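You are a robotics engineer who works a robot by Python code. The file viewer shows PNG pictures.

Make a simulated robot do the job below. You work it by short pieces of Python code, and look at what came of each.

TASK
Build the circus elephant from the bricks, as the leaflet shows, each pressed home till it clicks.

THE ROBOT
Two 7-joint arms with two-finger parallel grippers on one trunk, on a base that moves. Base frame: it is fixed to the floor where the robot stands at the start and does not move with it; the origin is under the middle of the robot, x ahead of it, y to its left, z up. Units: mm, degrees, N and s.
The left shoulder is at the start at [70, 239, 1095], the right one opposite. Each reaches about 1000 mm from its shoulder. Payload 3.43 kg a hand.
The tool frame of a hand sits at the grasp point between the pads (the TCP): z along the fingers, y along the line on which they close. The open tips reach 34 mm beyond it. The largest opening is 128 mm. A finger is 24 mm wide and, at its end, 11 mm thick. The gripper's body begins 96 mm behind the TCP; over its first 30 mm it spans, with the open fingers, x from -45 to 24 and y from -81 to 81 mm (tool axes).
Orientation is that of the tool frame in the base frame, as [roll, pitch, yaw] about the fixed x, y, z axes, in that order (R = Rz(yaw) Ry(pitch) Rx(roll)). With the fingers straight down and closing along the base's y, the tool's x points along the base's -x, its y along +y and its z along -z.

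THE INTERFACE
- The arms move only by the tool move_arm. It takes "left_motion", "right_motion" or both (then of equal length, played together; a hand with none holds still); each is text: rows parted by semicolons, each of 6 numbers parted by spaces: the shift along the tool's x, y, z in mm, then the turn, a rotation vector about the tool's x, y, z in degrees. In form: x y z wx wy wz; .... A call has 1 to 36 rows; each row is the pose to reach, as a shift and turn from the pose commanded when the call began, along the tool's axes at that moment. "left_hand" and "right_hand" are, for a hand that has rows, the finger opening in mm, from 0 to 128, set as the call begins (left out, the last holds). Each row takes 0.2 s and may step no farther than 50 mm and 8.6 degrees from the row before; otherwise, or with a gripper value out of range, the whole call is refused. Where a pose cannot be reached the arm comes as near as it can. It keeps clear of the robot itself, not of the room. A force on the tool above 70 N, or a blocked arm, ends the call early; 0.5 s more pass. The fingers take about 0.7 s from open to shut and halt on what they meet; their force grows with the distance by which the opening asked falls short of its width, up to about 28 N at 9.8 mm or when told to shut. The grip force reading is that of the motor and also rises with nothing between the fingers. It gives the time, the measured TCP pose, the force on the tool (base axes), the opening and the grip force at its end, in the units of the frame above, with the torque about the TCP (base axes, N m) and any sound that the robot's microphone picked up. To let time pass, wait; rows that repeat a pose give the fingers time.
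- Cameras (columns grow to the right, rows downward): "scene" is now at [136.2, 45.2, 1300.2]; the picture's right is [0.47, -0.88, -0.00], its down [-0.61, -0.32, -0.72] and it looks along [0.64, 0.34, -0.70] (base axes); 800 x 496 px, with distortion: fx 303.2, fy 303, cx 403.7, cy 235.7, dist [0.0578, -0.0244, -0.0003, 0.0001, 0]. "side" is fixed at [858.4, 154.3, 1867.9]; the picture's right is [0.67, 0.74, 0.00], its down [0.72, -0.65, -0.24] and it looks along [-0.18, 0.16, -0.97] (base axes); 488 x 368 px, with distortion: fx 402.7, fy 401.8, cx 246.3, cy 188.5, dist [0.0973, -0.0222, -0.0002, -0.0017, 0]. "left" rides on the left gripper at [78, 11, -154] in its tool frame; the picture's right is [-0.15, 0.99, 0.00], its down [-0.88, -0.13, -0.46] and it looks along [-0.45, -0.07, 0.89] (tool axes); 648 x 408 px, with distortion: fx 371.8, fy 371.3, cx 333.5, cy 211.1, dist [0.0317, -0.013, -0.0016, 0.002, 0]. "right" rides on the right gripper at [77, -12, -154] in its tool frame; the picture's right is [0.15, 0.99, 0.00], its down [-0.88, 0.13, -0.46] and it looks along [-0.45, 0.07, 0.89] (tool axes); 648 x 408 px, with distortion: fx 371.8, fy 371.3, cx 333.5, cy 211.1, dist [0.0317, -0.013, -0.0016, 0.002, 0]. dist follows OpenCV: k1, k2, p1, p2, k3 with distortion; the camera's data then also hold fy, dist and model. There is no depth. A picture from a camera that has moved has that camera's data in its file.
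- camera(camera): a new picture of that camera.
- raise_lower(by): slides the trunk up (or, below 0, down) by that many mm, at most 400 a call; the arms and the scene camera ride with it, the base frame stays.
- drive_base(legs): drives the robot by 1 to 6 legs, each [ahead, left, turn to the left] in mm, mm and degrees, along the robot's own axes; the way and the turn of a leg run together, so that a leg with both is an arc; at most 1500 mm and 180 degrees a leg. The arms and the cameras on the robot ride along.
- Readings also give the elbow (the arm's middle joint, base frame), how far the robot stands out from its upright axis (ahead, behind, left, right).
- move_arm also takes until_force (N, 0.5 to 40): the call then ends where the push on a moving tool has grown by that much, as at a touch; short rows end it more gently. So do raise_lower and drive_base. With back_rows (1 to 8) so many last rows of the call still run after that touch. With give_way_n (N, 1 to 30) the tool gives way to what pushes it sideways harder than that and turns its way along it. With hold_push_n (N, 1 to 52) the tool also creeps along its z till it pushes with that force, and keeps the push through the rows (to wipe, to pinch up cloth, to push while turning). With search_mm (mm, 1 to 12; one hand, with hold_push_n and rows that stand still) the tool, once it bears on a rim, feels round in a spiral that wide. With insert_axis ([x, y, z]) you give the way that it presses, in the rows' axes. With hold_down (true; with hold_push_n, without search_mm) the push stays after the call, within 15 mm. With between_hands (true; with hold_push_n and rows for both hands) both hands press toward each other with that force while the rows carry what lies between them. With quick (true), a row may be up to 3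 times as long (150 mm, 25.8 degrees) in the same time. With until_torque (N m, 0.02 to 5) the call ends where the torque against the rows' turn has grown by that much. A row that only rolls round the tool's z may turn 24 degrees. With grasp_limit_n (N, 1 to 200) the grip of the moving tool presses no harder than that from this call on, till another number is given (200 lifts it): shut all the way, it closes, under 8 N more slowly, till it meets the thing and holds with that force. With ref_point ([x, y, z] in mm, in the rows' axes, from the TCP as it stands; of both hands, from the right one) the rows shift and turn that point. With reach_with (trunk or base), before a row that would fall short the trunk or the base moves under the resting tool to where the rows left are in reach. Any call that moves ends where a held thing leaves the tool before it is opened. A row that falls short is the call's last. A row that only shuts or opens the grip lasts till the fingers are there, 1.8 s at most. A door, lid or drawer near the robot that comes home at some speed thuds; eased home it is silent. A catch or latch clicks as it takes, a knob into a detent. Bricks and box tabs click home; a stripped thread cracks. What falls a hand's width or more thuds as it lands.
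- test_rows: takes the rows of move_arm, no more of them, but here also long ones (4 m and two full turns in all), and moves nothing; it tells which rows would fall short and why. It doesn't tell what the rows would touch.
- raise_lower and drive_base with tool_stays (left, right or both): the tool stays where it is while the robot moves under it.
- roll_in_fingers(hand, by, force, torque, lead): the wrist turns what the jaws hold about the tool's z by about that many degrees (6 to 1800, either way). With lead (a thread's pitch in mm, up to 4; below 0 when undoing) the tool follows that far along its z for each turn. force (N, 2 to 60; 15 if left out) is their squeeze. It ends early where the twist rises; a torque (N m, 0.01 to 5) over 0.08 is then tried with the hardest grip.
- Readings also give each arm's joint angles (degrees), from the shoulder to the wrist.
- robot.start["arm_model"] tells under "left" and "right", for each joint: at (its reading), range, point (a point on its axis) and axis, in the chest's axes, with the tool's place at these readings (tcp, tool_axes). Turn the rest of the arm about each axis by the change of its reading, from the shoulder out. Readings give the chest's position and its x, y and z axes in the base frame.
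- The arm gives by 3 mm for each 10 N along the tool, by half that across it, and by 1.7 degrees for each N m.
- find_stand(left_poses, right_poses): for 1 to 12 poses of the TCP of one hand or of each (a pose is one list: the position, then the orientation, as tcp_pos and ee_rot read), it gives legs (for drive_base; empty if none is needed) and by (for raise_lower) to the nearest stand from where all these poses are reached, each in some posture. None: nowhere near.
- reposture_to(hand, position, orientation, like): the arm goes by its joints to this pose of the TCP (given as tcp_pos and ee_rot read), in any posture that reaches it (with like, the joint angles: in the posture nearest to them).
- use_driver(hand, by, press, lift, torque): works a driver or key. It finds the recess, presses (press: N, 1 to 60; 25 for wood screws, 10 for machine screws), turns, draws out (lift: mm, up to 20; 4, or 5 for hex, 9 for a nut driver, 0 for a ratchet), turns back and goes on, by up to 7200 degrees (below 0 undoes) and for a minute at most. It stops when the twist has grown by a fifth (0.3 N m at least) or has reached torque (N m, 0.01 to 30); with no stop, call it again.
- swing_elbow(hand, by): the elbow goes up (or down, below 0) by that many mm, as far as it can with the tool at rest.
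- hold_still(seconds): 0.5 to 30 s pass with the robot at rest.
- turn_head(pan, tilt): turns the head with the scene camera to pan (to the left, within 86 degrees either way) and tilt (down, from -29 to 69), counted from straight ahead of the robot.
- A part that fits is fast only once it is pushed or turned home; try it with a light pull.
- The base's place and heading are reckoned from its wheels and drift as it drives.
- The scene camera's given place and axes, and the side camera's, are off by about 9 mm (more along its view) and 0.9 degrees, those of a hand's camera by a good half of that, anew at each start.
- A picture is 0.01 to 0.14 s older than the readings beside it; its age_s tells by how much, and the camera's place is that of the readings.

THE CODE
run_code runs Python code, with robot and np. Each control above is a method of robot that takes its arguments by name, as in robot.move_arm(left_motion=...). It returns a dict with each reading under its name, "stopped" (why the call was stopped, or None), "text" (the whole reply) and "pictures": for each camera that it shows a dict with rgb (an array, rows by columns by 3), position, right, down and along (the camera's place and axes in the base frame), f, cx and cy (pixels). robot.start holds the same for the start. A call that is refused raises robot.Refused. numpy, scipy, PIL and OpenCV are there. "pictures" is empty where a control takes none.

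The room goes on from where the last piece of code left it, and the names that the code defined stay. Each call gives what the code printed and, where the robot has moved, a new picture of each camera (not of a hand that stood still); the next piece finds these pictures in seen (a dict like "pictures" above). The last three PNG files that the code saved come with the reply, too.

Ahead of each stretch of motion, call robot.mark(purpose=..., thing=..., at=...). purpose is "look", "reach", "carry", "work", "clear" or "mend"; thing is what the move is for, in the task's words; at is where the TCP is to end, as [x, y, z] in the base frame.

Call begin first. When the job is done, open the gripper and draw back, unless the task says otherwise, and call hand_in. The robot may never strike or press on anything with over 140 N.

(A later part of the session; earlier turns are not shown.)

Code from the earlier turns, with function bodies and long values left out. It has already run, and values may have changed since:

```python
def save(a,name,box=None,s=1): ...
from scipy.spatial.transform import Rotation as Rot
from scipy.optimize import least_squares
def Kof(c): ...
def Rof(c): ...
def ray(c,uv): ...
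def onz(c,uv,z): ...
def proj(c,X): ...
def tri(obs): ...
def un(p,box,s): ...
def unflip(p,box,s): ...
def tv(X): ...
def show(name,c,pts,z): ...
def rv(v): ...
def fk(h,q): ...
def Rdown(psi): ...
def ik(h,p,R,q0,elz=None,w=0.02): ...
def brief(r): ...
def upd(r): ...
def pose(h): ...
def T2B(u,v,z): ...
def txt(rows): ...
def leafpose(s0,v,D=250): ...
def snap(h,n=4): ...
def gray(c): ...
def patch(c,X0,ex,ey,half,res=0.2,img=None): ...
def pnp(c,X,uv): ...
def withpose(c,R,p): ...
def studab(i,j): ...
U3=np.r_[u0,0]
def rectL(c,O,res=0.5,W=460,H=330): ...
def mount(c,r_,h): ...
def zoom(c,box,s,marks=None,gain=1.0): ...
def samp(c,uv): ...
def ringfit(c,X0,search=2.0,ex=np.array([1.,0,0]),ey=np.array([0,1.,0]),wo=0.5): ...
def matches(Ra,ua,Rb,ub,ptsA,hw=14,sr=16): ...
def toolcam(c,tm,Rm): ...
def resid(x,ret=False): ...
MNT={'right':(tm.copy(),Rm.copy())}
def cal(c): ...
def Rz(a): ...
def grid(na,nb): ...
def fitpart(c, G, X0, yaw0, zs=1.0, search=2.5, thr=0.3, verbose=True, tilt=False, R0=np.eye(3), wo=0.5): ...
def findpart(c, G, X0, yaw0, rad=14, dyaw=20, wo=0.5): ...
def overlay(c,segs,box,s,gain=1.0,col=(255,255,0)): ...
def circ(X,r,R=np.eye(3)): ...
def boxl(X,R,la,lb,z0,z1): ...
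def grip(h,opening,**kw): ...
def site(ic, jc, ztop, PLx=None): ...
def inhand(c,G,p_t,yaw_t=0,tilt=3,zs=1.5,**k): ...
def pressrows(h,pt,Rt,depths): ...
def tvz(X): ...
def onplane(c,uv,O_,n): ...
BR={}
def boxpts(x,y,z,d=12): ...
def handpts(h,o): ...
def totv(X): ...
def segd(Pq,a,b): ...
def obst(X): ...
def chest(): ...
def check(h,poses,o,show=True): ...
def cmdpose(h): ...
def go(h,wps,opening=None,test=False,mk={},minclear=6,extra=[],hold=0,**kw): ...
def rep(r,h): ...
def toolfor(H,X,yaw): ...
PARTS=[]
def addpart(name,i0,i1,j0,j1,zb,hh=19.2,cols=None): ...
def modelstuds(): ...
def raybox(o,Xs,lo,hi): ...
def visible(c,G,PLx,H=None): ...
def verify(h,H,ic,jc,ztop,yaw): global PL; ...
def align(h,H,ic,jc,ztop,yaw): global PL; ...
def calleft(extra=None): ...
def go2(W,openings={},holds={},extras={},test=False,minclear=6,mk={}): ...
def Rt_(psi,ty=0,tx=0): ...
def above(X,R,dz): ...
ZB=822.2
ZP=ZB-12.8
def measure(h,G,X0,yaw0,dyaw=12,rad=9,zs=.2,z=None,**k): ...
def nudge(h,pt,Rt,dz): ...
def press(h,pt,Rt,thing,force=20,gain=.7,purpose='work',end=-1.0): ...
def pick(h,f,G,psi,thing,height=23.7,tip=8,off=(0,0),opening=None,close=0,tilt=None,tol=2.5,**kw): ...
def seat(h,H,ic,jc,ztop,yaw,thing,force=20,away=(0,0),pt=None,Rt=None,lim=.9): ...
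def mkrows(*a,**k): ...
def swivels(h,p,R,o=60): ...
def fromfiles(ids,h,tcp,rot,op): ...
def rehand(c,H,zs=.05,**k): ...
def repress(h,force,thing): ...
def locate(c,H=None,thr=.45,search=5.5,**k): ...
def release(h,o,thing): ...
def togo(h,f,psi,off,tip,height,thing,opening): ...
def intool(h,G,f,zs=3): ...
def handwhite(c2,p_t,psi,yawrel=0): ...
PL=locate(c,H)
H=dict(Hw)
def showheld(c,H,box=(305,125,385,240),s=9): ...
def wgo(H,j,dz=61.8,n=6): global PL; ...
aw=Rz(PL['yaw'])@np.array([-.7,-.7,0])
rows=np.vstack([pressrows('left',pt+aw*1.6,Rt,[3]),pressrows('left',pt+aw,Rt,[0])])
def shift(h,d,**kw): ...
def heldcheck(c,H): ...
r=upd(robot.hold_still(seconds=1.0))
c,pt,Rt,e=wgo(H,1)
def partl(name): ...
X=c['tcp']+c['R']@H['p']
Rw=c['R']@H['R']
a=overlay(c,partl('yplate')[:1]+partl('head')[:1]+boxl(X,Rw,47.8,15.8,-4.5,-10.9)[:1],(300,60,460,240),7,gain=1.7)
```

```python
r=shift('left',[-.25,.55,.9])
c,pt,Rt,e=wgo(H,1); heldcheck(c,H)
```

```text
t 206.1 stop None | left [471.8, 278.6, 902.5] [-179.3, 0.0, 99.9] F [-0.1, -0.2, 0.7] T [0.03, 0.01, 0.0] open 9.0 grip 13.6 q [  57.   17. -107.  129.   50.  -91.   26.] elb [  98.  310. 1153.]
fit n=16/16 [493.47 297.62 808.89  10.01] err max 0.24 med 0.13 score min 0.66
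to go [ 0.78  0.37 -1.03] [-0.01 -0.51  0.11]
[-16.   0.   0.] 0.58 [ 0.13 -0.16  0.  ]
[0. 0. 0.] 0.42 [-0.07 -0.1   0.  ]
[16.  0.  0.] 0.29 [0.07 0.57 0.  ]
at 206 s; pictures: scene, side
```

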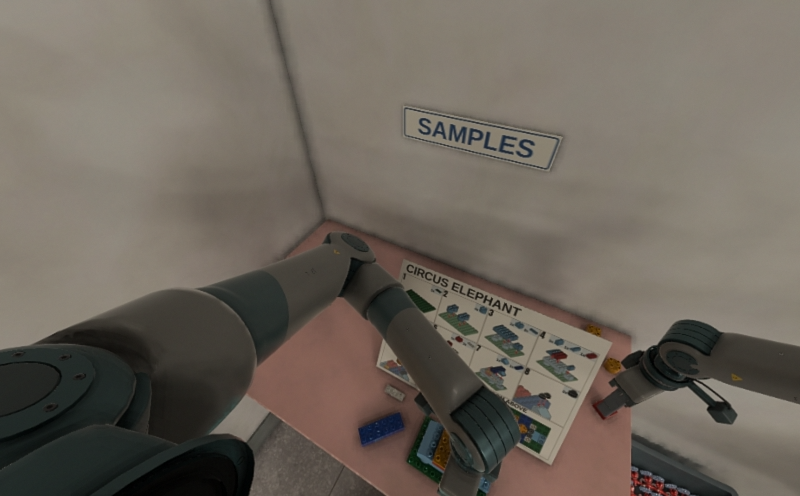

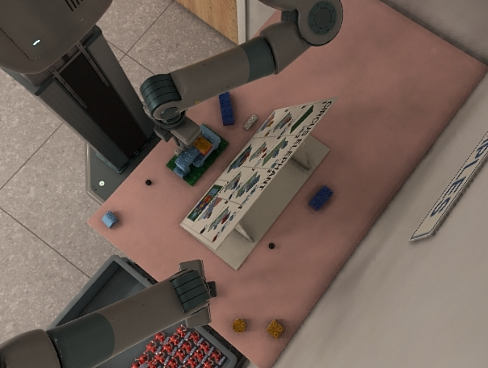

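```python
r=shift('left',[.5,.05,0])
c,pt,Rt,e=wgo(H,1)
```

```text
t 206.6 stop None | left [472.8, 278.7, 903.2] [-179.3, 0.0, 99.9] F [-0.2, 0.8, 0.7] T [-0.03, 0.0, 0.02] open 9.0 grip 13.6 q [  57.   17. -106.  129.   50.  -91.   26.] elb [  98.  306. 1153.]
fit n=16/16 [494.42 297.75 809.05  10.03] err max 0.27 med 0.13 score min 0.70
to go [ 0.75  0.4  -1.57] [-0.01 -0.51  0.14]
at 207 s; pictures: scene, side
```

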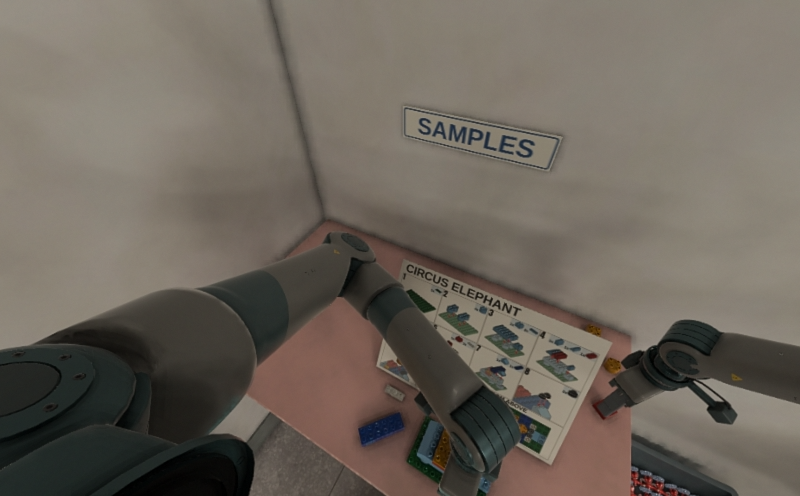

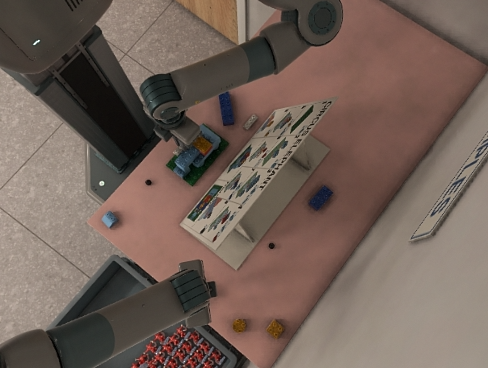

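```python
r=shift('left',[.6,.05,-.5])
c,pt,Rt,e=wgo(H,1)
```

```text
t 207.1 stop None | left [474.1, 279.1, 902.8] [-179.3, 0.0, 99.8] F [0.0, 0.2, -0.2] T [0.0, 0.0, 0.0] open 9.0 grip 13.8 q [  57.   17. -106.  129.   50.  -91.   26.] elb [  98.  306. 1153.]
fit n=18/18 [494.58 298.36 809.31   9.8 ] err max 0.47 med 0.16 score min 0.65
to go [-0.41  0.89 -0.91] [-0.01 -0.51  0.  ]
at 207 s; pictures: scene, side
```

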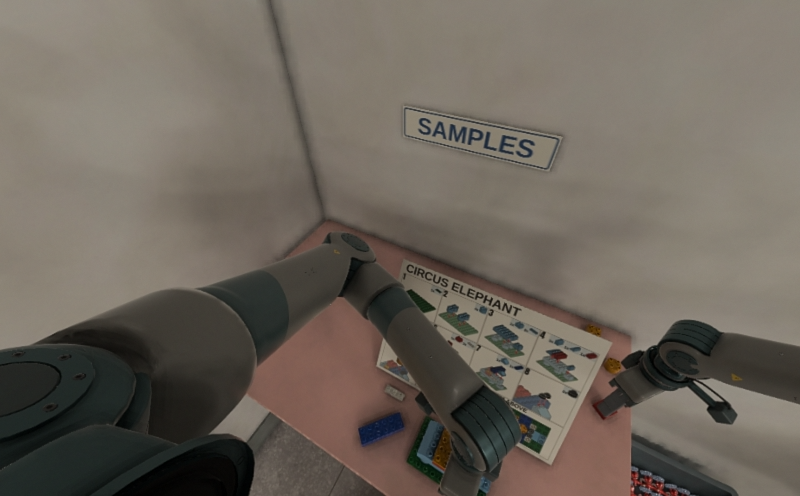

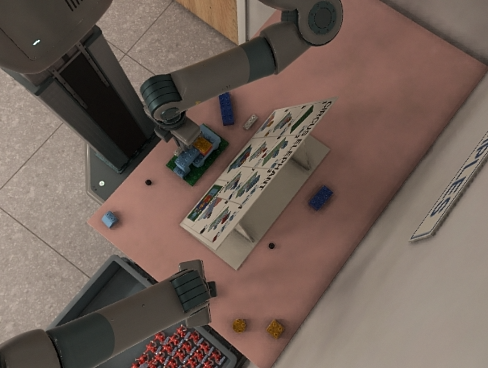

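```python
r=shift('left',[-.1,.7,0])
c,pt,Rt,e=wgo(H,1); heldcheck(c,H)
```

```text
t 207.5 stop None | left [472.3, 279.5, 902.7] [-179.3, -0.1, 99.8] F [0.4, -0.4, -0.1] T [0.02, 0.01, -0.01] open 9.0 grip 13.4 q [  57.   17. -106.  129.   50.  -91.   26.] elb [  98.  306. 1153.]
fit n=17/17 [493.44 298.66 808.83   9.87] err max 0.49 med 0.12 score min 0.63
to go [ 0.24  0.65 -1.29] [-0.11 -0.53  0.07]
[-16.   0.   0.] 0.58 [ 0.12 -0.16  0.  ]
[0. 0. 0.] 0.43 [-0.07 -0.1   0.  ]
[16.  0.  0.] 0.3 [0.07 0.58 0.  ]
at 207 s; pictures: scene, side
```

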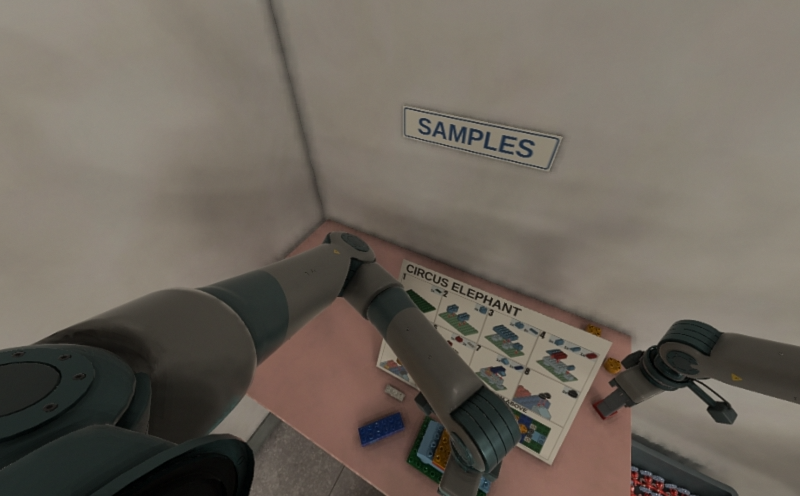

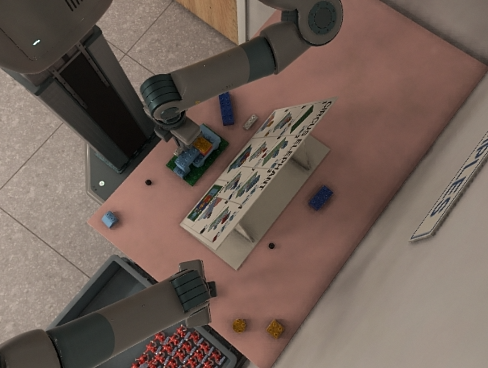

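```python
robot.mark(purpose='carry',thing='first white 1x3 tusk plate',at=list(pose('left')[0]))
r=grip('left',18)
c=cal(snap('left',6)); PL=locate(c,H)
def showsite(c,j,box=(290,100,420,250),s=7):
    X=site(6,j,44.8); Rw=Rz(PL['yaw']+90)
    return np.hstack([overlay(c,boxl(X,Rw,47.8,15.8,-4.5,-10.9)[:1]+[circ(X+Rw@g,2.87,Rw) for g in grid(3,1)],box,s,gain=1.9),zoom(c,box,s,gain=1.9)])
save(showsite(c,1),'a.png')
```

```text
t 208.0 stop None | left [473.0, 279.7, 902.3] [-179.3, -0.1, 99.8] F [-0.1, -0.5, -0.1] T [-0.01, 0.02, -0.03] open 17.8 grip 0.0 q [  57.   17. -106.  129.   50.  -91.   26.] elb [  97.  303. 1152.]
fit n=15/15 [493.82 298.54 809.2    9.79] err max 0.35 med 0.09 score min 0.66
at 208 s; pictures: scene, left, side, a.png
```

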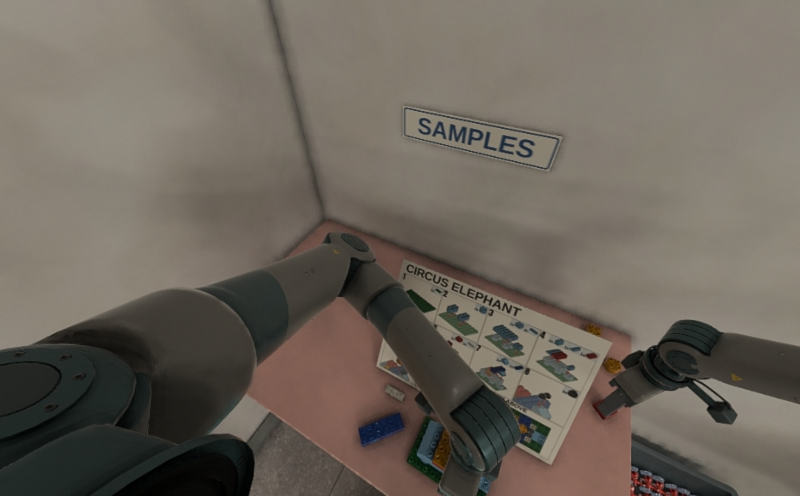

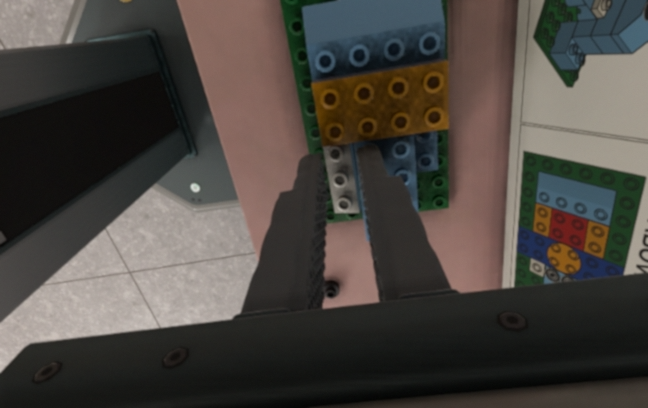

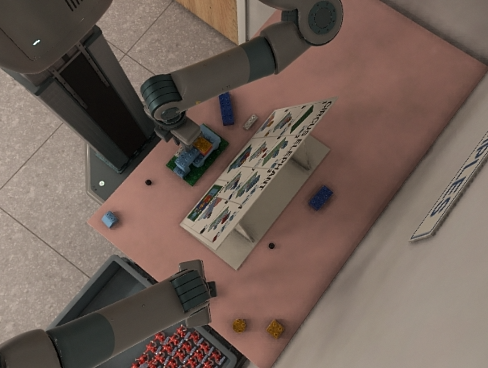

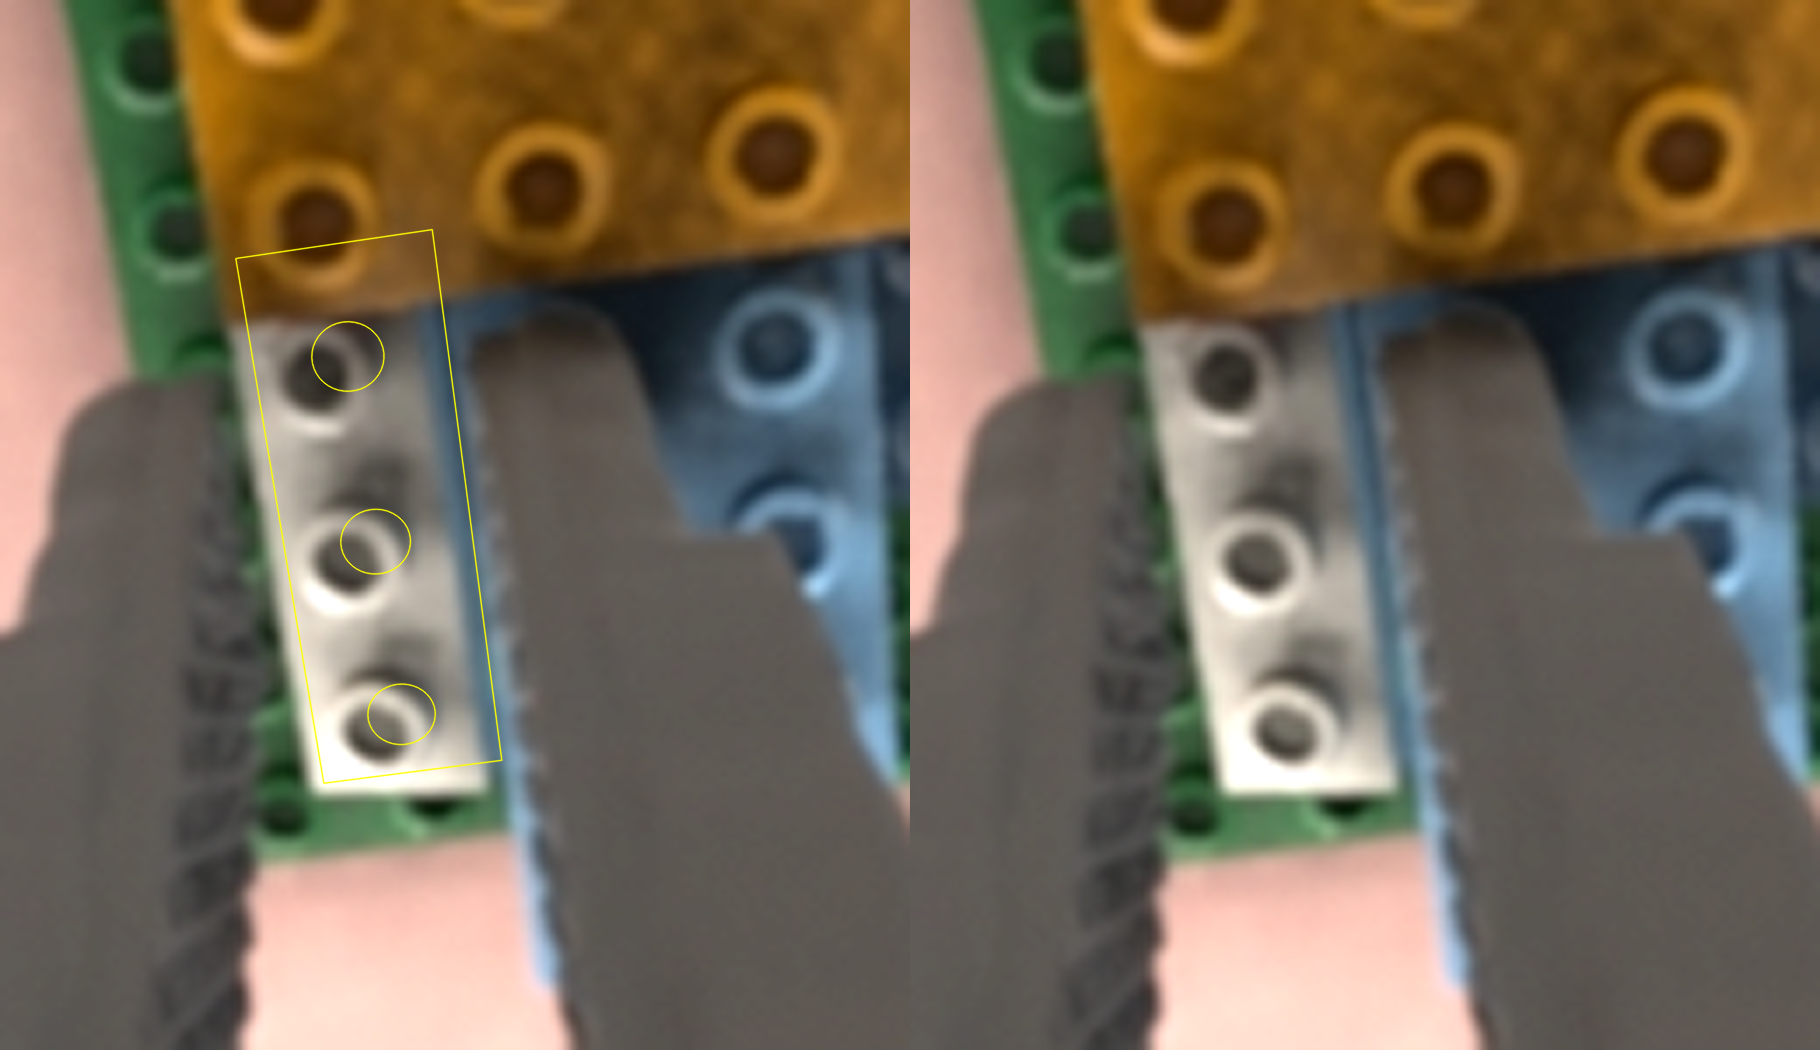

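```python
def fitwhite(c,j,corners,edges,init=(-2.3,0,1.5),verbose=True):
    X0=site(6,j,44.8); Rp=Rz(PL['yaw']); Rw=Rz(PL['yaw']+90); ob=[]
    for g in grid(3,1):
        uv,s=ringfit(c,X0+Rp@np.array(init)+Rw@g,2.5)
        if uv is not None and s>.25: ob.append((g,uv))
    def P_(x,Q): return X0+Rp@x[:3]+np.array(Q)@(Rp@rv(np.radians(x[3:]))@Rz(90)).T
    def f(x):
        r=[(proj(c,P_(x,[o[0] for o in ob]))-np.array([o[1] for o in ob])).ravel()/.15]
        for q,uv in corners: r.append((proj(c,P_(x,[q]))[0]-uv)/.5)
        for (qa,qb),uv in edges:
            a,b=proj(c,P_(x,[qa,qb])); d=(b-a)/np.linalg.norm(b-a); r.append([(d[0]*(uv-a)[1]-d[1]*(uv-a)[0])/.5])
        r.append(x/np.array([5,5,4,3,30,5]))
        return np.concatenate(r)
    s=least_squares(f,np.r_[init,0,0,0]); x=s.x
    print(len(ob),'offset (rows,cols,z)',x[:3],'rot about rows, cols, z',x[3:],'cost',round(s.cost,2))
    B=(P_(x,[[a,b,-10.9] for a in(-23.9,23.9) for b in(-7.9,7.9)])-site(6,j,33.9))@Rp
    print('bottom corners',B)
    return x
bx=(290,100)
x=fitwhite(c,1,[((-23.9,7.9,-4.5),un((312,793),bx,7)),((-23.9,-7.9,-4.5),un((487,793),bx,7))],[(((23.9,-7.9,-4.5),(-23.9,-7.9,-4.5)),un((424,315),bx,7)),(((23.9,7.9,-4.5),(-23.9,7.9,-4.5)),un((234,335),bx,7))])
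```

```text
3 offset (rows,cols,z) [-2.63 -0.97  1.65] rot about rows, cols, z [  0.51 -15.91   0.52] cost 4.66
bottom corners [[  8.2  -24.7    4.05]
 [ -7.   -24.82  -0.28]
 [  7.71  23.1    4.41]
 [ -7.49  22.98   0.08]]
at 208 s; pictures: none, as the robot has not moved
```

```python
def tipat(c,j,rows,X=97):
    # TCP with the shut fingertips on the seated plate's stud tops
    return site((X-8)/16,j,44.8)+Rz(PL['yaw'])@[rows,0,0]+[0,0,35.3]
pp=tipat(c,1,-5.5); p0,R0=pose('left')
robot.mark(purpose='work',thing='first white 1x3 tusk plate',at=list(pp))
print(Rz(PL['yaw']).T@(pp-p0))
Rv=Rdown(PL['yaw']+90)
r=upd(robot.move_arm(left_motion=txt(pressrows('left',pp,Rv,[p0[2]-pp[2]+.3]*2)),left_hand=0,grasp_limit_n=200)); rep(r,'left')
c=cal(snap('left',4)); PL=locate(c); pp=tipat(c,1,-5.5); print(Rz(PL['yaw']).T@(pp-c['tcp']))
top=c['tcp'][2]-pp[2]
r=upd(robot.move_arm(left_motion=txt(pressrows('left',pp,pose('left')[1],list(np.arange(top-3,5,-3))+list(np.arange(4,-2.1,-1)))),until_force=4)); rep(r,'left')
c=cal(snap('left',4)); PL=locate(c); pp=tipat(c,1,-5.5); print('to seat',Rz(PL['yaw']).T@(pp-c['tcp']))
save(showsite(c,1),'a.png')
```

```text
[ -5.78  -1.98 -13.  ]
t 208.7 stop None | left [467.7, 277.8, 902.2] [179.8, 0.1, 99.9] F [0.5, -1.0, 0.9] T [0.02, -0.01, 0.0] open 0.0 grip 22.0 q [  56.   16. -107.  130.   48.  -92.   27.] elb [  93.  302. 1149.]
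fit n=21/21 [494.05 298.89 808.39   9.79] err max 0.50 med 0.16 score min 0.65
[  0.06  -0.7  -13.71]
t 210.5 stop stopped in row 6 (left hand): the force on the tool changed by as much as was asked; the commanded pose now lies on the row's line, as far along as the tool got | left [466.3, 277.1, 893.1] [179.9, 0.1, 99.8] F [1.4, -0.2, 0.0] T [-0.02, -0.01, -0.04] open 0.0 grip 21.6 q [  56.   16. -108.  128.   47.  -91.   26.] elb [  91.  302. 1143.]
   >> stopped in row 6 (left hand): the force on the tool changed by as much as was asked; the commanded pose now lies on the row's line, as far along as the tool got
fit n=20/20 [492.29 298.33 809.18   9.69] err max 0.33 med 0.14 score min 0.63
to seat [-0.31 -0.44 -3.82]
at 210 s; pictures: scene, left, side, a.png
```

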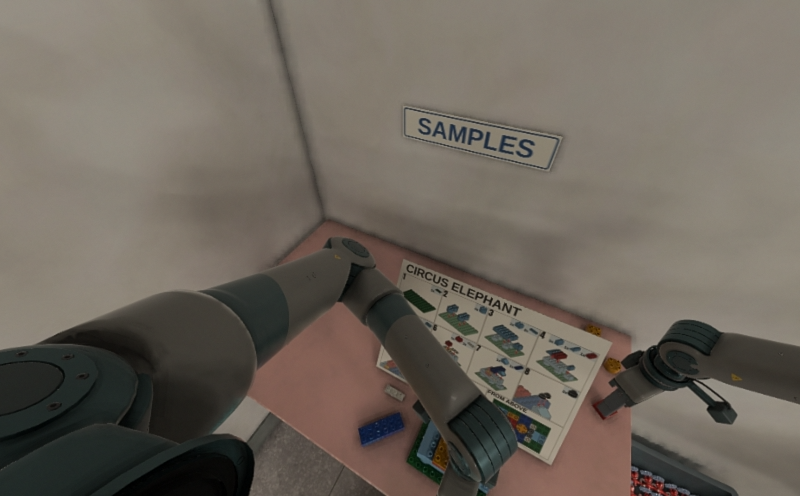

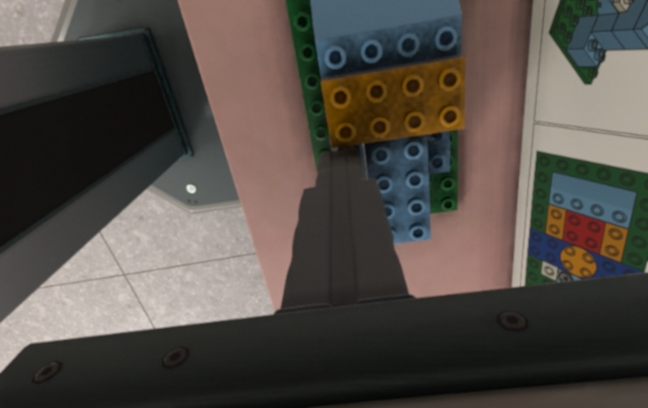

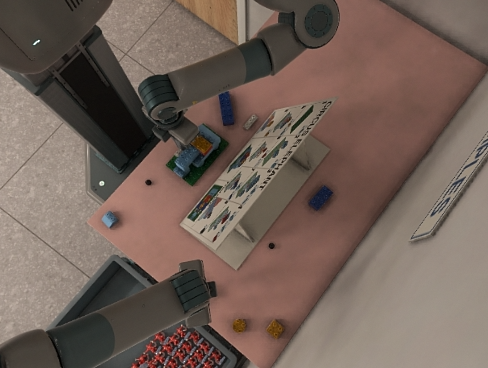

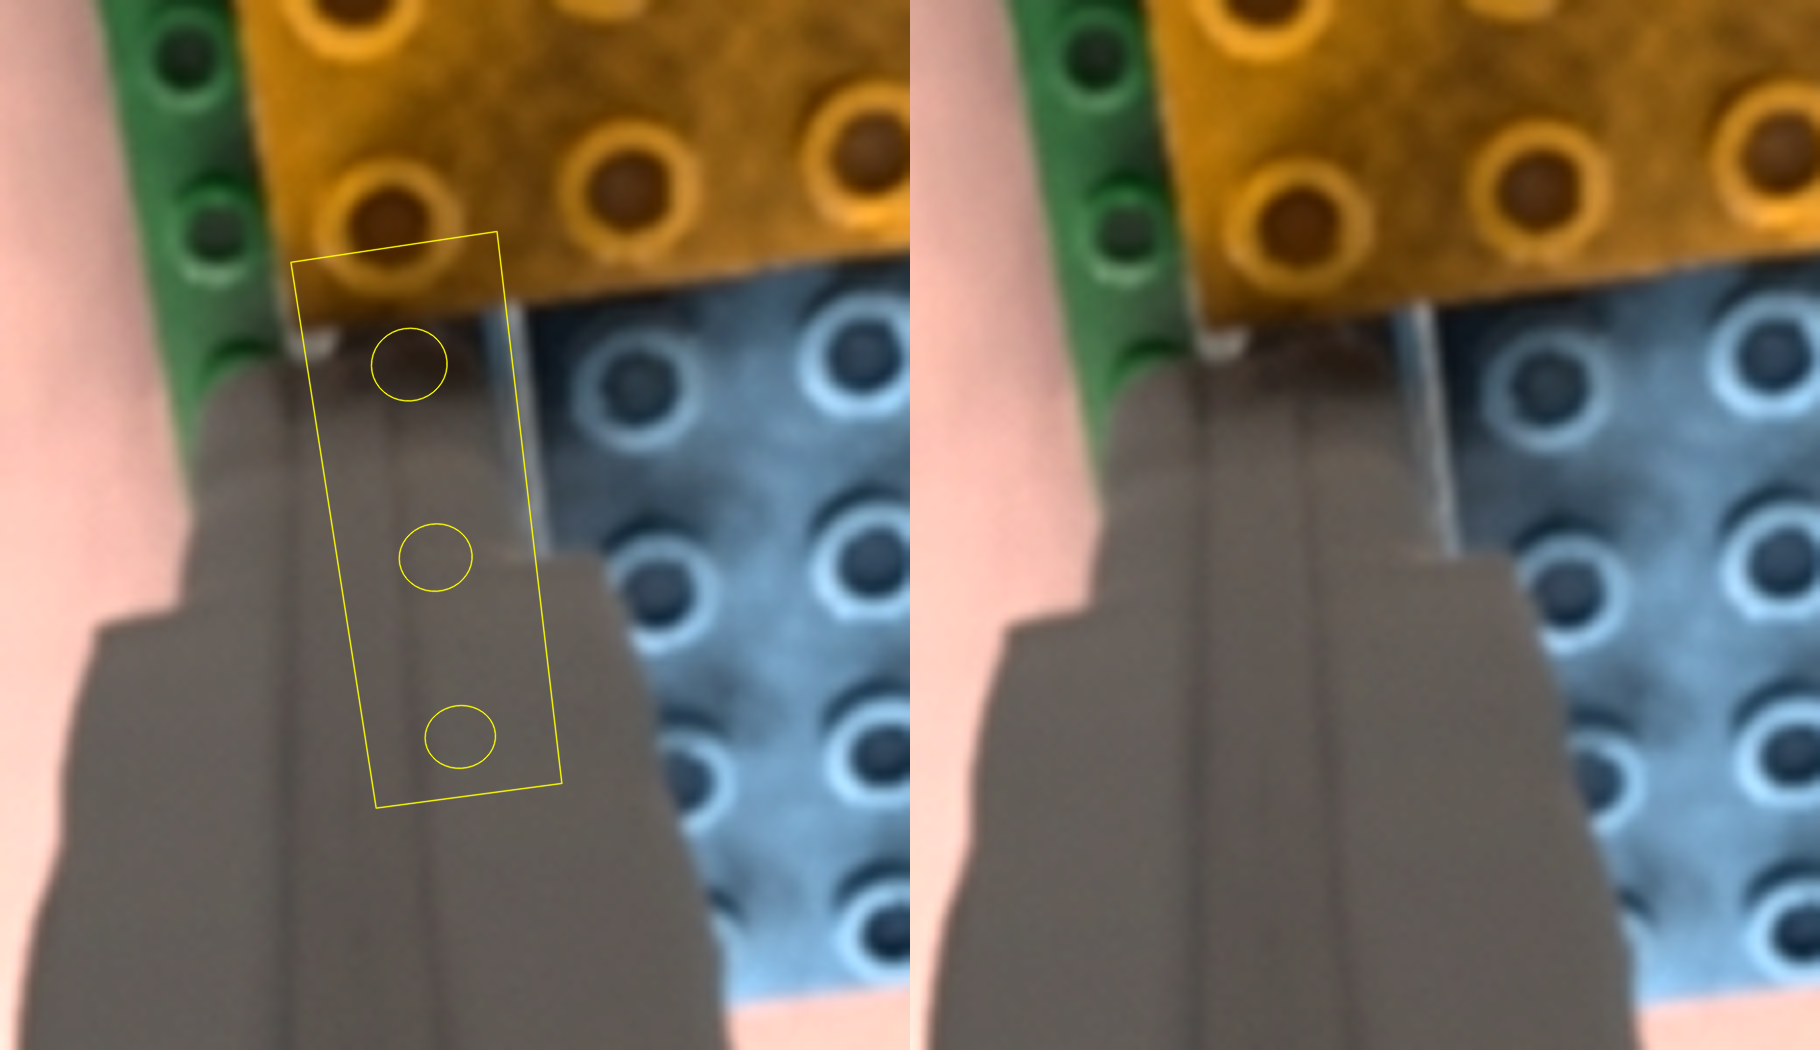

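```python
R0=pose('left')[1]; Rp=Rz(PL['yaw'])
ds=[(0,0),(0,0),(.5,.2),(1.0,.4),(1.5,.6),(2.0,.8),(2.0,.8),(2.0,.8),(2.0,.8)]
rows=[np.r_[R0.T@(Rp@[a,b,0]),0,0,0] for a,b in ds]
robot.mark(purpose='mend',thing='first white 1x3 tusk plate',at=list(pp))
r=upd(robot.move_arm(left_motion=txt(rows),hold_push_n=3)); rep(r,'left')
c=cal(snap('left',4)); PL=locate(c); pp=tipat(c,1,-5.5); print('to seat',Rz(PL['yaw']).T@(pp-c['tcp']))
save(showsite(c,1),'a.png')
```

```text
t 212.4 stop None | left [470.1, 277.7, 891.7] [179.9, 0.1, 99.9] F [0.7, 0.8, 1.4] T [-0.01, -0.05, 0.0] open 0.0 grip 21.8 q [  56.   16. -108.  128.   47.  -91.   26.] elb [  95.  305. 1142.]
fit n=20/20 [494.06 298.92 809.1    9.78] err max 0.44 med 0.16 score min 0.61
to seat [-2.28 -0.16 -2.5 ]
at 212 s; pictures: scene, side, a.png
```

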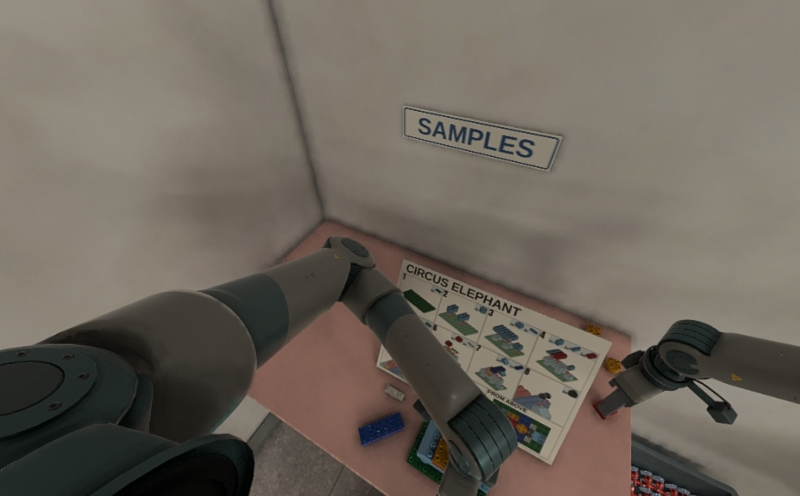

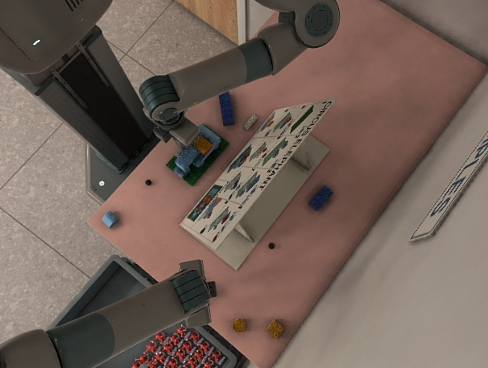

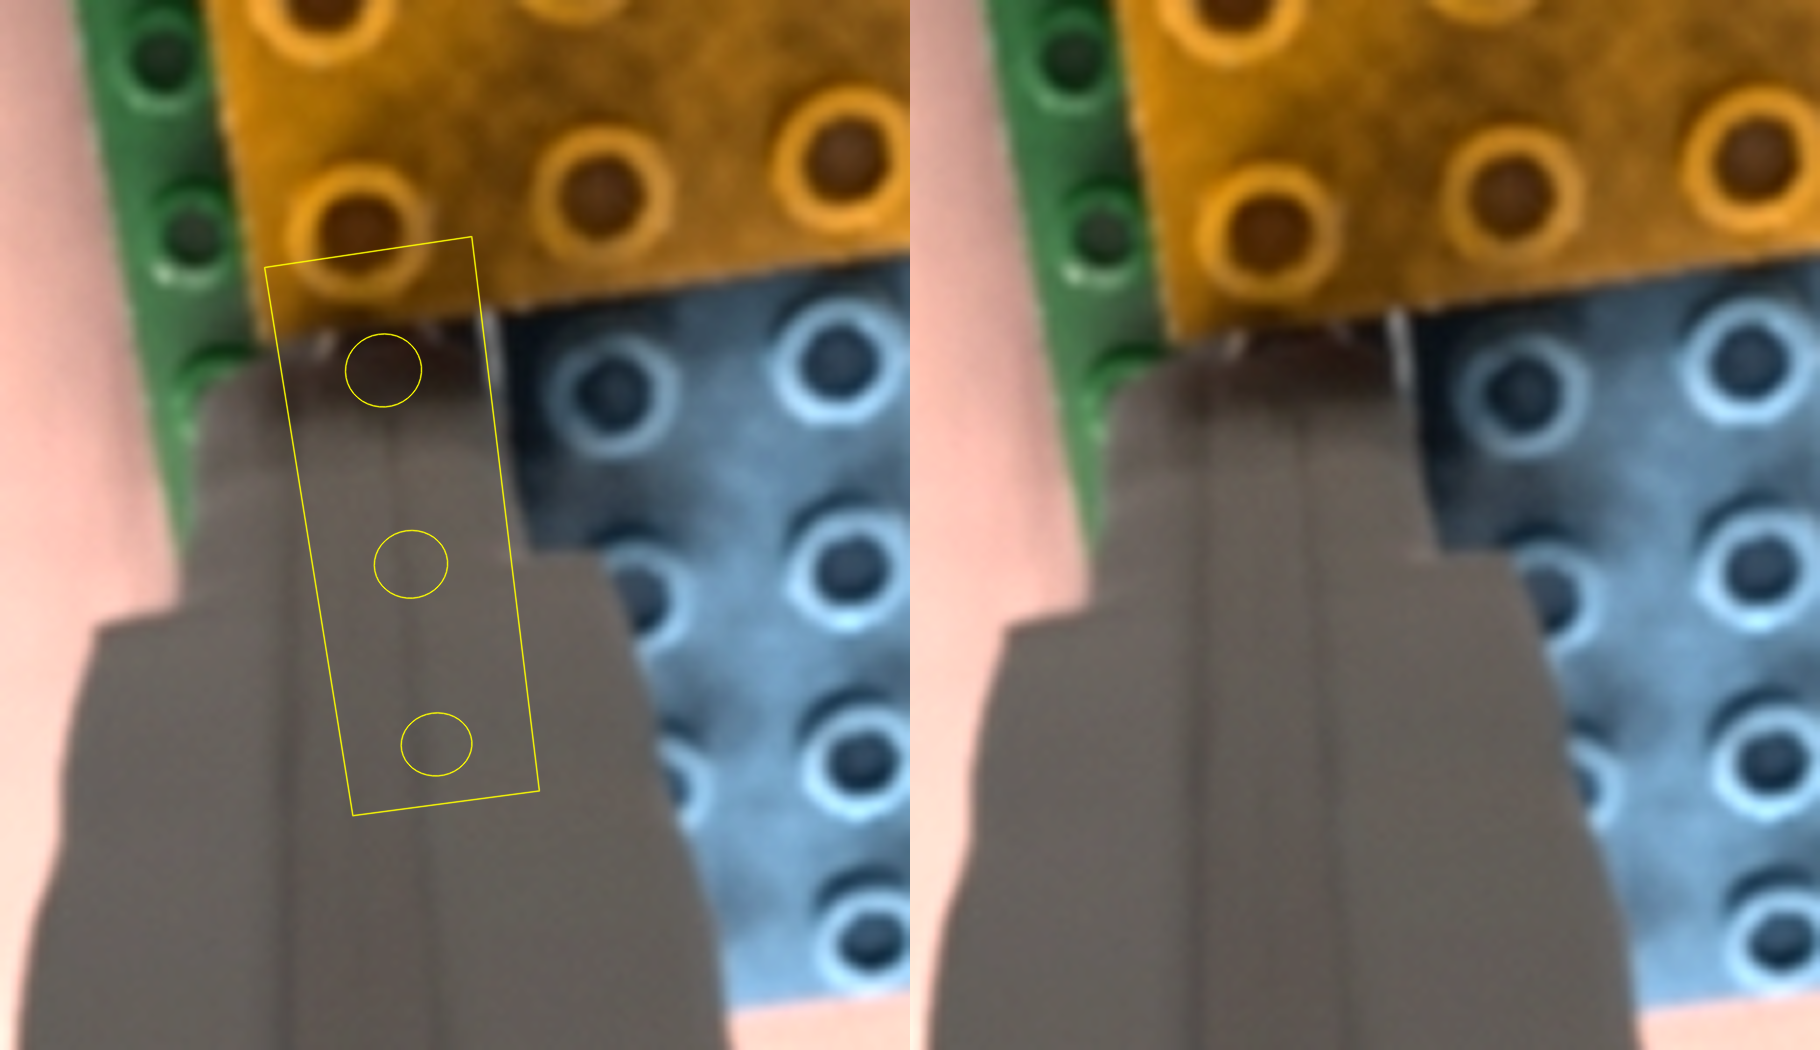

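```python
R0=pose('left')[1]
rows=[np.r_[R0.T@(Rp@[0,0,-d]),0,0,0] for d in (1.2,2.4,3.6,4.8,6,7,7,2.8)]
robot.mark(purpose='work',thing='first white 1x3 tusk plate',at=list(pp))
r=upd(robot.move_arm(left_motion=txt(rows),until_force=16,back_rows=1)); rep(r,'left')
c=cal(snap('left',4)); PL=locate(c); pp=tipat(c,1,-5.5); print('to seat',Rz(PL['yaw']).T@(pp-c['tcp']))
```

```text
t 214.3 stop None | left [469.1, 276.9, 889.7] [179.7, 0.2, 99.7] F [2.1, -0.3, 6.5] T [0.01, -0.03, 0.05] open 0.0 grip 22.0 q [  56.   16. -108.  128.   47.  -91.   26.] elb [  93.  307. 1143.]
   >> heard: click
fit n=19/19 [492.99 298.06 809.54   9.64] err max 0.37 med 0.09 score min 0.65
to seat [-2.41 -0.14 -0.06]
at 214 s; pictures: scene, side
```

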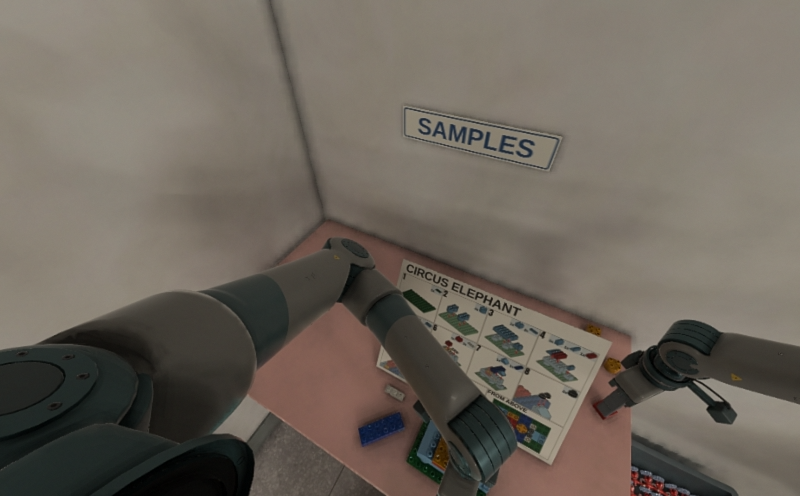

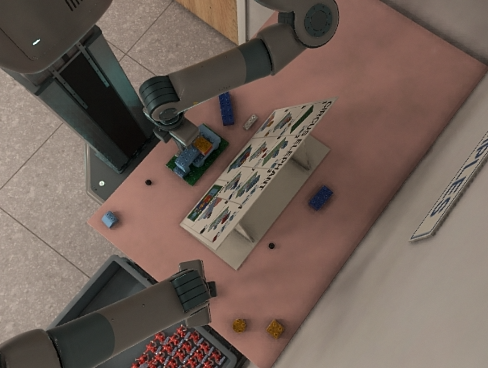

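```python
addpart('white1',5,7,1,1,38.4,6.4); PL['p'][2]=ZP
p0,R0=pose('left')
robot.mark(purpose='clear',thing='first white 1x3 tusk plate',at=list(p0+[0,0,32]))
r=go('left',[(p0+[0,0,4]-1.2*U3,R0,2),(p0+[0,0,32]-3*U3,R0)],mk=dict(step=20))
BR['white_f']=(T2B(52.7,174,ZP),100)
Rl=Rdown(100); pl=above(BR['white_f'][0]+Rz(100)@[8,0,0],Rl,20); p0,R0=pose('left')
robot.mark(purpose='reach',thing='second white 1x3 tusk plate',at=list(pl))
r=go('left',[(pl+[0,0,58]-6*U3,Rl,35),(pl,Rl)],opening=26,extra=[(pl-[0,0,24],Rl)])
c,f=measure('left',grid(3,1),*BR['white_f'],zs=1.0)
```

```text
clear {} of 3 q end [  58.   16. -106.  132.   50.  -93.   28.] elbow [ 102.  301. 1158.]
t 215.4 stop None | left [468.0, 276.4, 921.6] [179.9, 0.1, 99.8] F [0.1, -0.3, 0.1] T [-0.01, 0.02, -0.01] open 0.0 grip 22.2 q [  57.   16. -105.  132.   50.  -94.   28.] elb [ 102.  300. 1158.]
clear {'hand-leaflet': (8, 7)} of 8 q end [  59.   45. -110.  122.   47.  -70.   -1.] elbow [  24.  490. 1213.]
t 217.2 stop None | left [516.2, 479.6, 865.1] [-179.9, 0.2, 99.8] F [0.2, 0.3, -0.4] T [0.02, -0.03, 0.01] open 26.0 grip 0.0 q [  61.   46. -109.  126.   48.  -73.    0.] elb [  23.  497. 1224.]
fit n=3/3 [518.28 470.61 809.27 100.23] err max 0.10 med 0.04 score min 0.66
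at 217 s; pictures: scene, left, side
```

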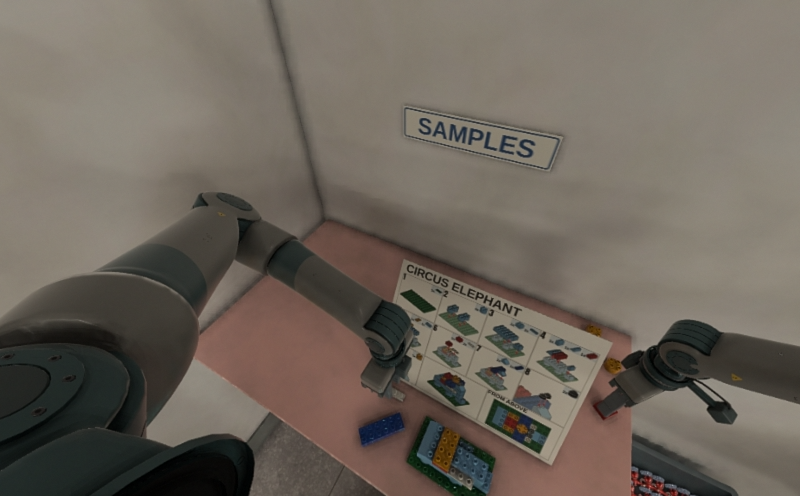

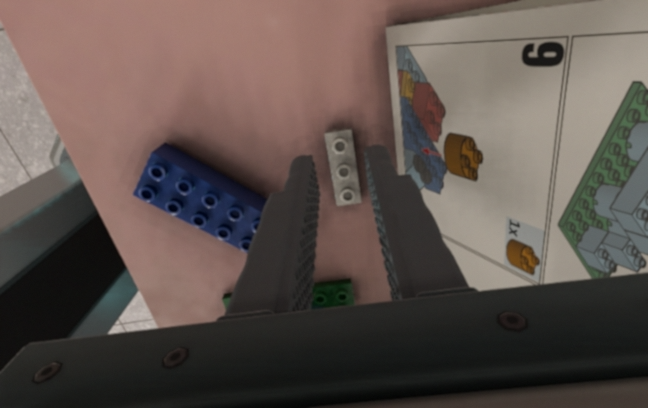

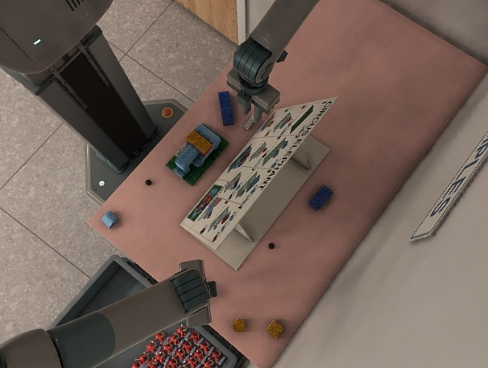

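```python
def navyz(c):
    X,y=findpart(c,grid(6,2),np.r_[BR['navy6'][0][:2],ZB],BR['navy6'][1],rad=6,dyaw=5); g=fitpart(c,grid(6,2),X,y,zs=5,thr=.55); return g
g=navyz(c); BR['navy6']=(g['p'].copy(),g['yaw']); print(tvz(g['p']))
f=fitpart(c,grid(3,1),np.r_[f['p'][:2],g['p'][2]-12.8],f['yaw'],zs=.3)
r=togo('left',f,f['yaw'],(8,0),8.3,10.9,'second white 1x3 tusk plate',22)
c,g,pt_=intool('left',grid(3,1),f); g6=navyz(c)
print('stud top in tool by navy',c['tcp'][2]-(g6['p'][2]-12.8))
```

```text
fit n=9/12 [442.88 444.62 821.13 -32.1 ] err max 0.47 med 0.05 score min 0.61
[-27.18 160.79 821.13]
fit n=3/3 [518.3  470.31 808.49 100.23] err max 0.12 med 0.10 score min 0.66
clear {'hand-leaflet': (11, 3)} of 4 q end [  58.   45. -110.  122.   46.  -70.   -0.] elbow [  24.  490. 1211.]
t 218.3 stop None | left [517.6, 478.5, 838.3] [179.8, -0.3, 100.2] F [-0.1, 0.2, 0.7] T [0.0, 0.01, -0.01] open 22.3 grip 0.1 q [  59.   44. -110.  123.   46.  -71.    1.] elb [  25.  489. 1212.]
fit n=3/3 [518.49 470.97 809.    99.86] err max 0.14 med 0.05 score min 0.57
in tool [-7.72 -0.56 29.26] stud top z 808.9950095906751
fit n=10/12 [443.1  445.21 821.39 -32.09] err max 0.11 med 0.05 score min 0.86
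stud top in tool by navy 29.705876716659873
at 218 s; pictures: scene, left, side
```

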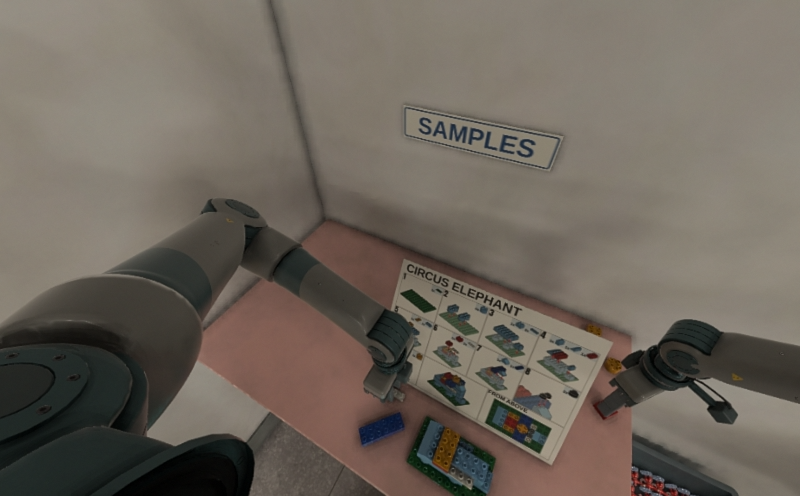

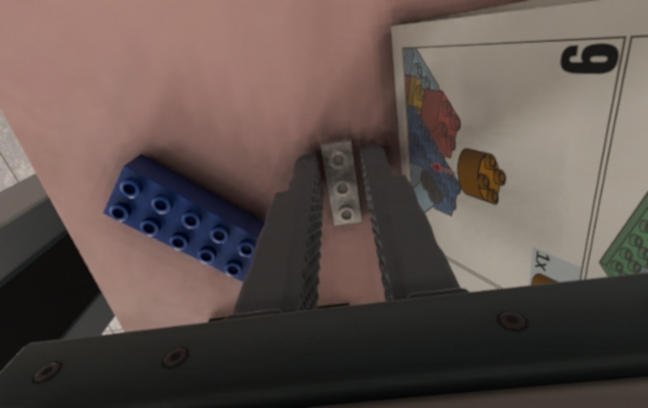

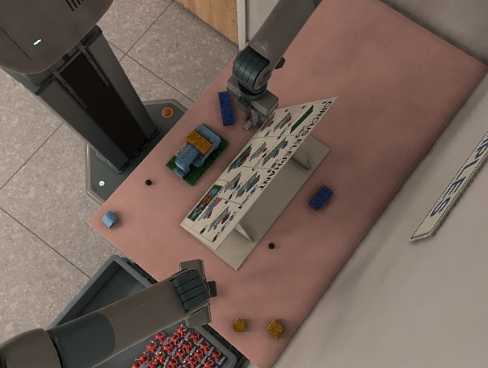

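```python
r=upd(robot.move_arm(left_motion='0 -0.3 -1.5 0 0 0')); rep(r,'left')
c,g,pt_=intool('left',grid(3,1),f); g6=navyz(c); zn=c['tcp'][2]-(g6['p'][2]-12.8); print('by navy',zn)
if 30.55<pt_[2]<32.3:
    r=grip('left',0,grasp_limit_n=15)
    c2=cal(snap('left',6)); g6=navyz(c2); zn2=c2['tcp'][2]-(g6['p'][2]-12.8); print('by navy',zn2)
    cm=MNT['left'][0]; zz=(zn+zn2+pt_[2])/3; pw=cm+(pt_-cm)*(zz-cm[2])/(pt_[2]-cm[2]); pw[1]=-.08
    R0t=c2['R'].T@Rz(np.degrees(np.arctan2(c2['R'][1,0],c2['R'][0,0])))
    H={'p':pw,'yaw':0,'R':R0t,'R0':R0t,'G0':grid(3,1),'height':10.9}; print(pw); heldcheck(c2,H)
    save(showheld(c2,H),'a.png')
```

```text
t 218.7 stop None | left [517.0, 479.7, 838.5] [179.8, -0.2, 100.2] F [0.2, 1.1, -0.2] T [-0.02, -0.02, -0.01] open 22.3 grip 0.1 q [  59.   44. -110.  123.   45.  -71.    1.] elb [  23.  491. 1212.]
fit n=3/3 [518.3  471.97 808.63  99.95] err max 0.32 med 0.06 score min 0.58
in tool [-7.95 -0.19 29.84] stud top z 808.6333116861492
fit n=10/12 [442.97 446.03 820.69 -32.06] err max 0.14 med 0.04 score min 0.85
by navy 30.609938916200008
at 219 s; pictures: scene, side
```

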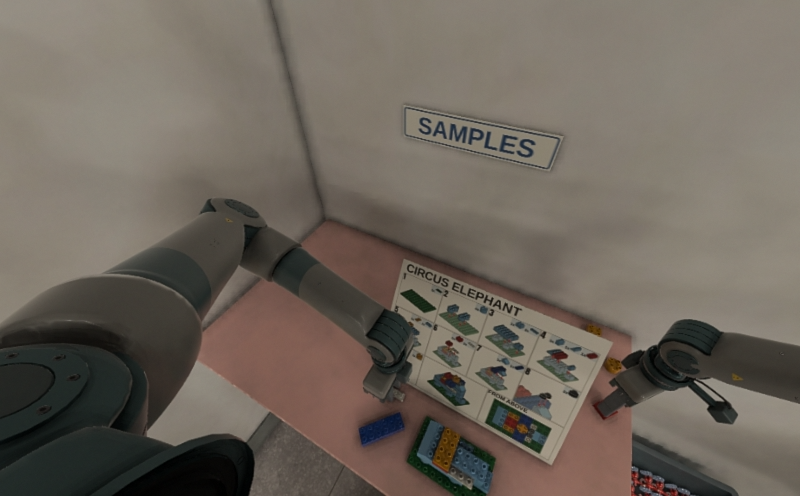

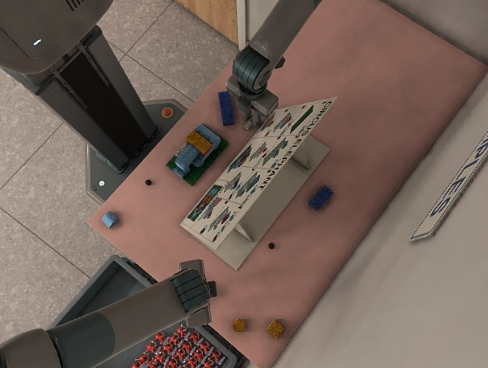

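```python
r=upd(robot.move_arm(left_motion='0 0 -0.8 0 0 0')); rep(r,'left')
c,g,pt_=intool('left',grid(3,1),f); g6=navyz(c); zn=c['tcp'][2]-(g6['p'][2]-12.8); print('by navy',zn)
if 30.9<zn<32.6:
    r=grip('left',0,grasp_limit_n=15)
    c2=cal(snap('left',6)); g6=navyz(c2); zn2=c2['tcp'][2]-(g6['p'][2]-12.8); print('by navy',zn2)
    cm=MNT['left'][0]; zz=(zn+zn2)/2-.15; pw=cm+(pt_-cm)*(zz-cm[2])/(pt_[2]-cm[2]); pw[1]=-.08
    R0t=c2['R'].T@Rz(np.degrees(np.arctan2(c2['R'][1,0],c2['R'][0,0])))
    H={'p':pw,'yaw':0,'R':R0t,'R0':R0t,'G0':grid(3,1),'height':10.9}; print(pw); heldcheck(c2,H)
    save(showheld(c2,H),'a.png')
```

```text
t 219.2 stop None | left [518.0, 478.7, 841.6] [179.8, -0.2, 100.2] F [0.3, 1.0, -0.3] T [-0.03, -0.03, 0.02] open 22.3 grip 0.0 q [  59.   44. -110.  123.   46.  -71.    1.] elb [  28.  490. 1212.]
fit n=3/3 [519.21 471.31 810.48  99.83] err max 0.06 med 0.03 score min 0.60
in tool [-7.59 -0.22 31.1 ] stud top z 810.4758277809941
fit n=10/12 [443.82 445.31 822.38 -32.06] err max 0.12 med 0.05 score min 0.84
by navy 32.015422509959535
t 220.1 stop None | left [518.1, 479.2, 841.3] [179.9, -0.2, 100.2] F [-0.2, 0.3, 0.4] T [0.01, -0.01, -0.01] open 8.9 grip 17.7 q [  59.   44. -110.  123.   46.  -71.    1.] elb [  28.  490. 1212.]
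fit n=11/12 [443.88 445.43 822.26 -32.14] err max 0.10 med 0.06 score min 0.78
by navy 31.843158162496366
[-7.89 -0.08 31.78]
[-16.   0.   0.] 0.49 [-0.98 -0.21  0.  ]
[0. 0. 0.] 0.38 [-1.02 -0.08  0.  ]
[16.  0.  0.] 0.34 [-0.53  0.47 -0.  ]
at 220 s; pictures: scene, left, side, a.png
```

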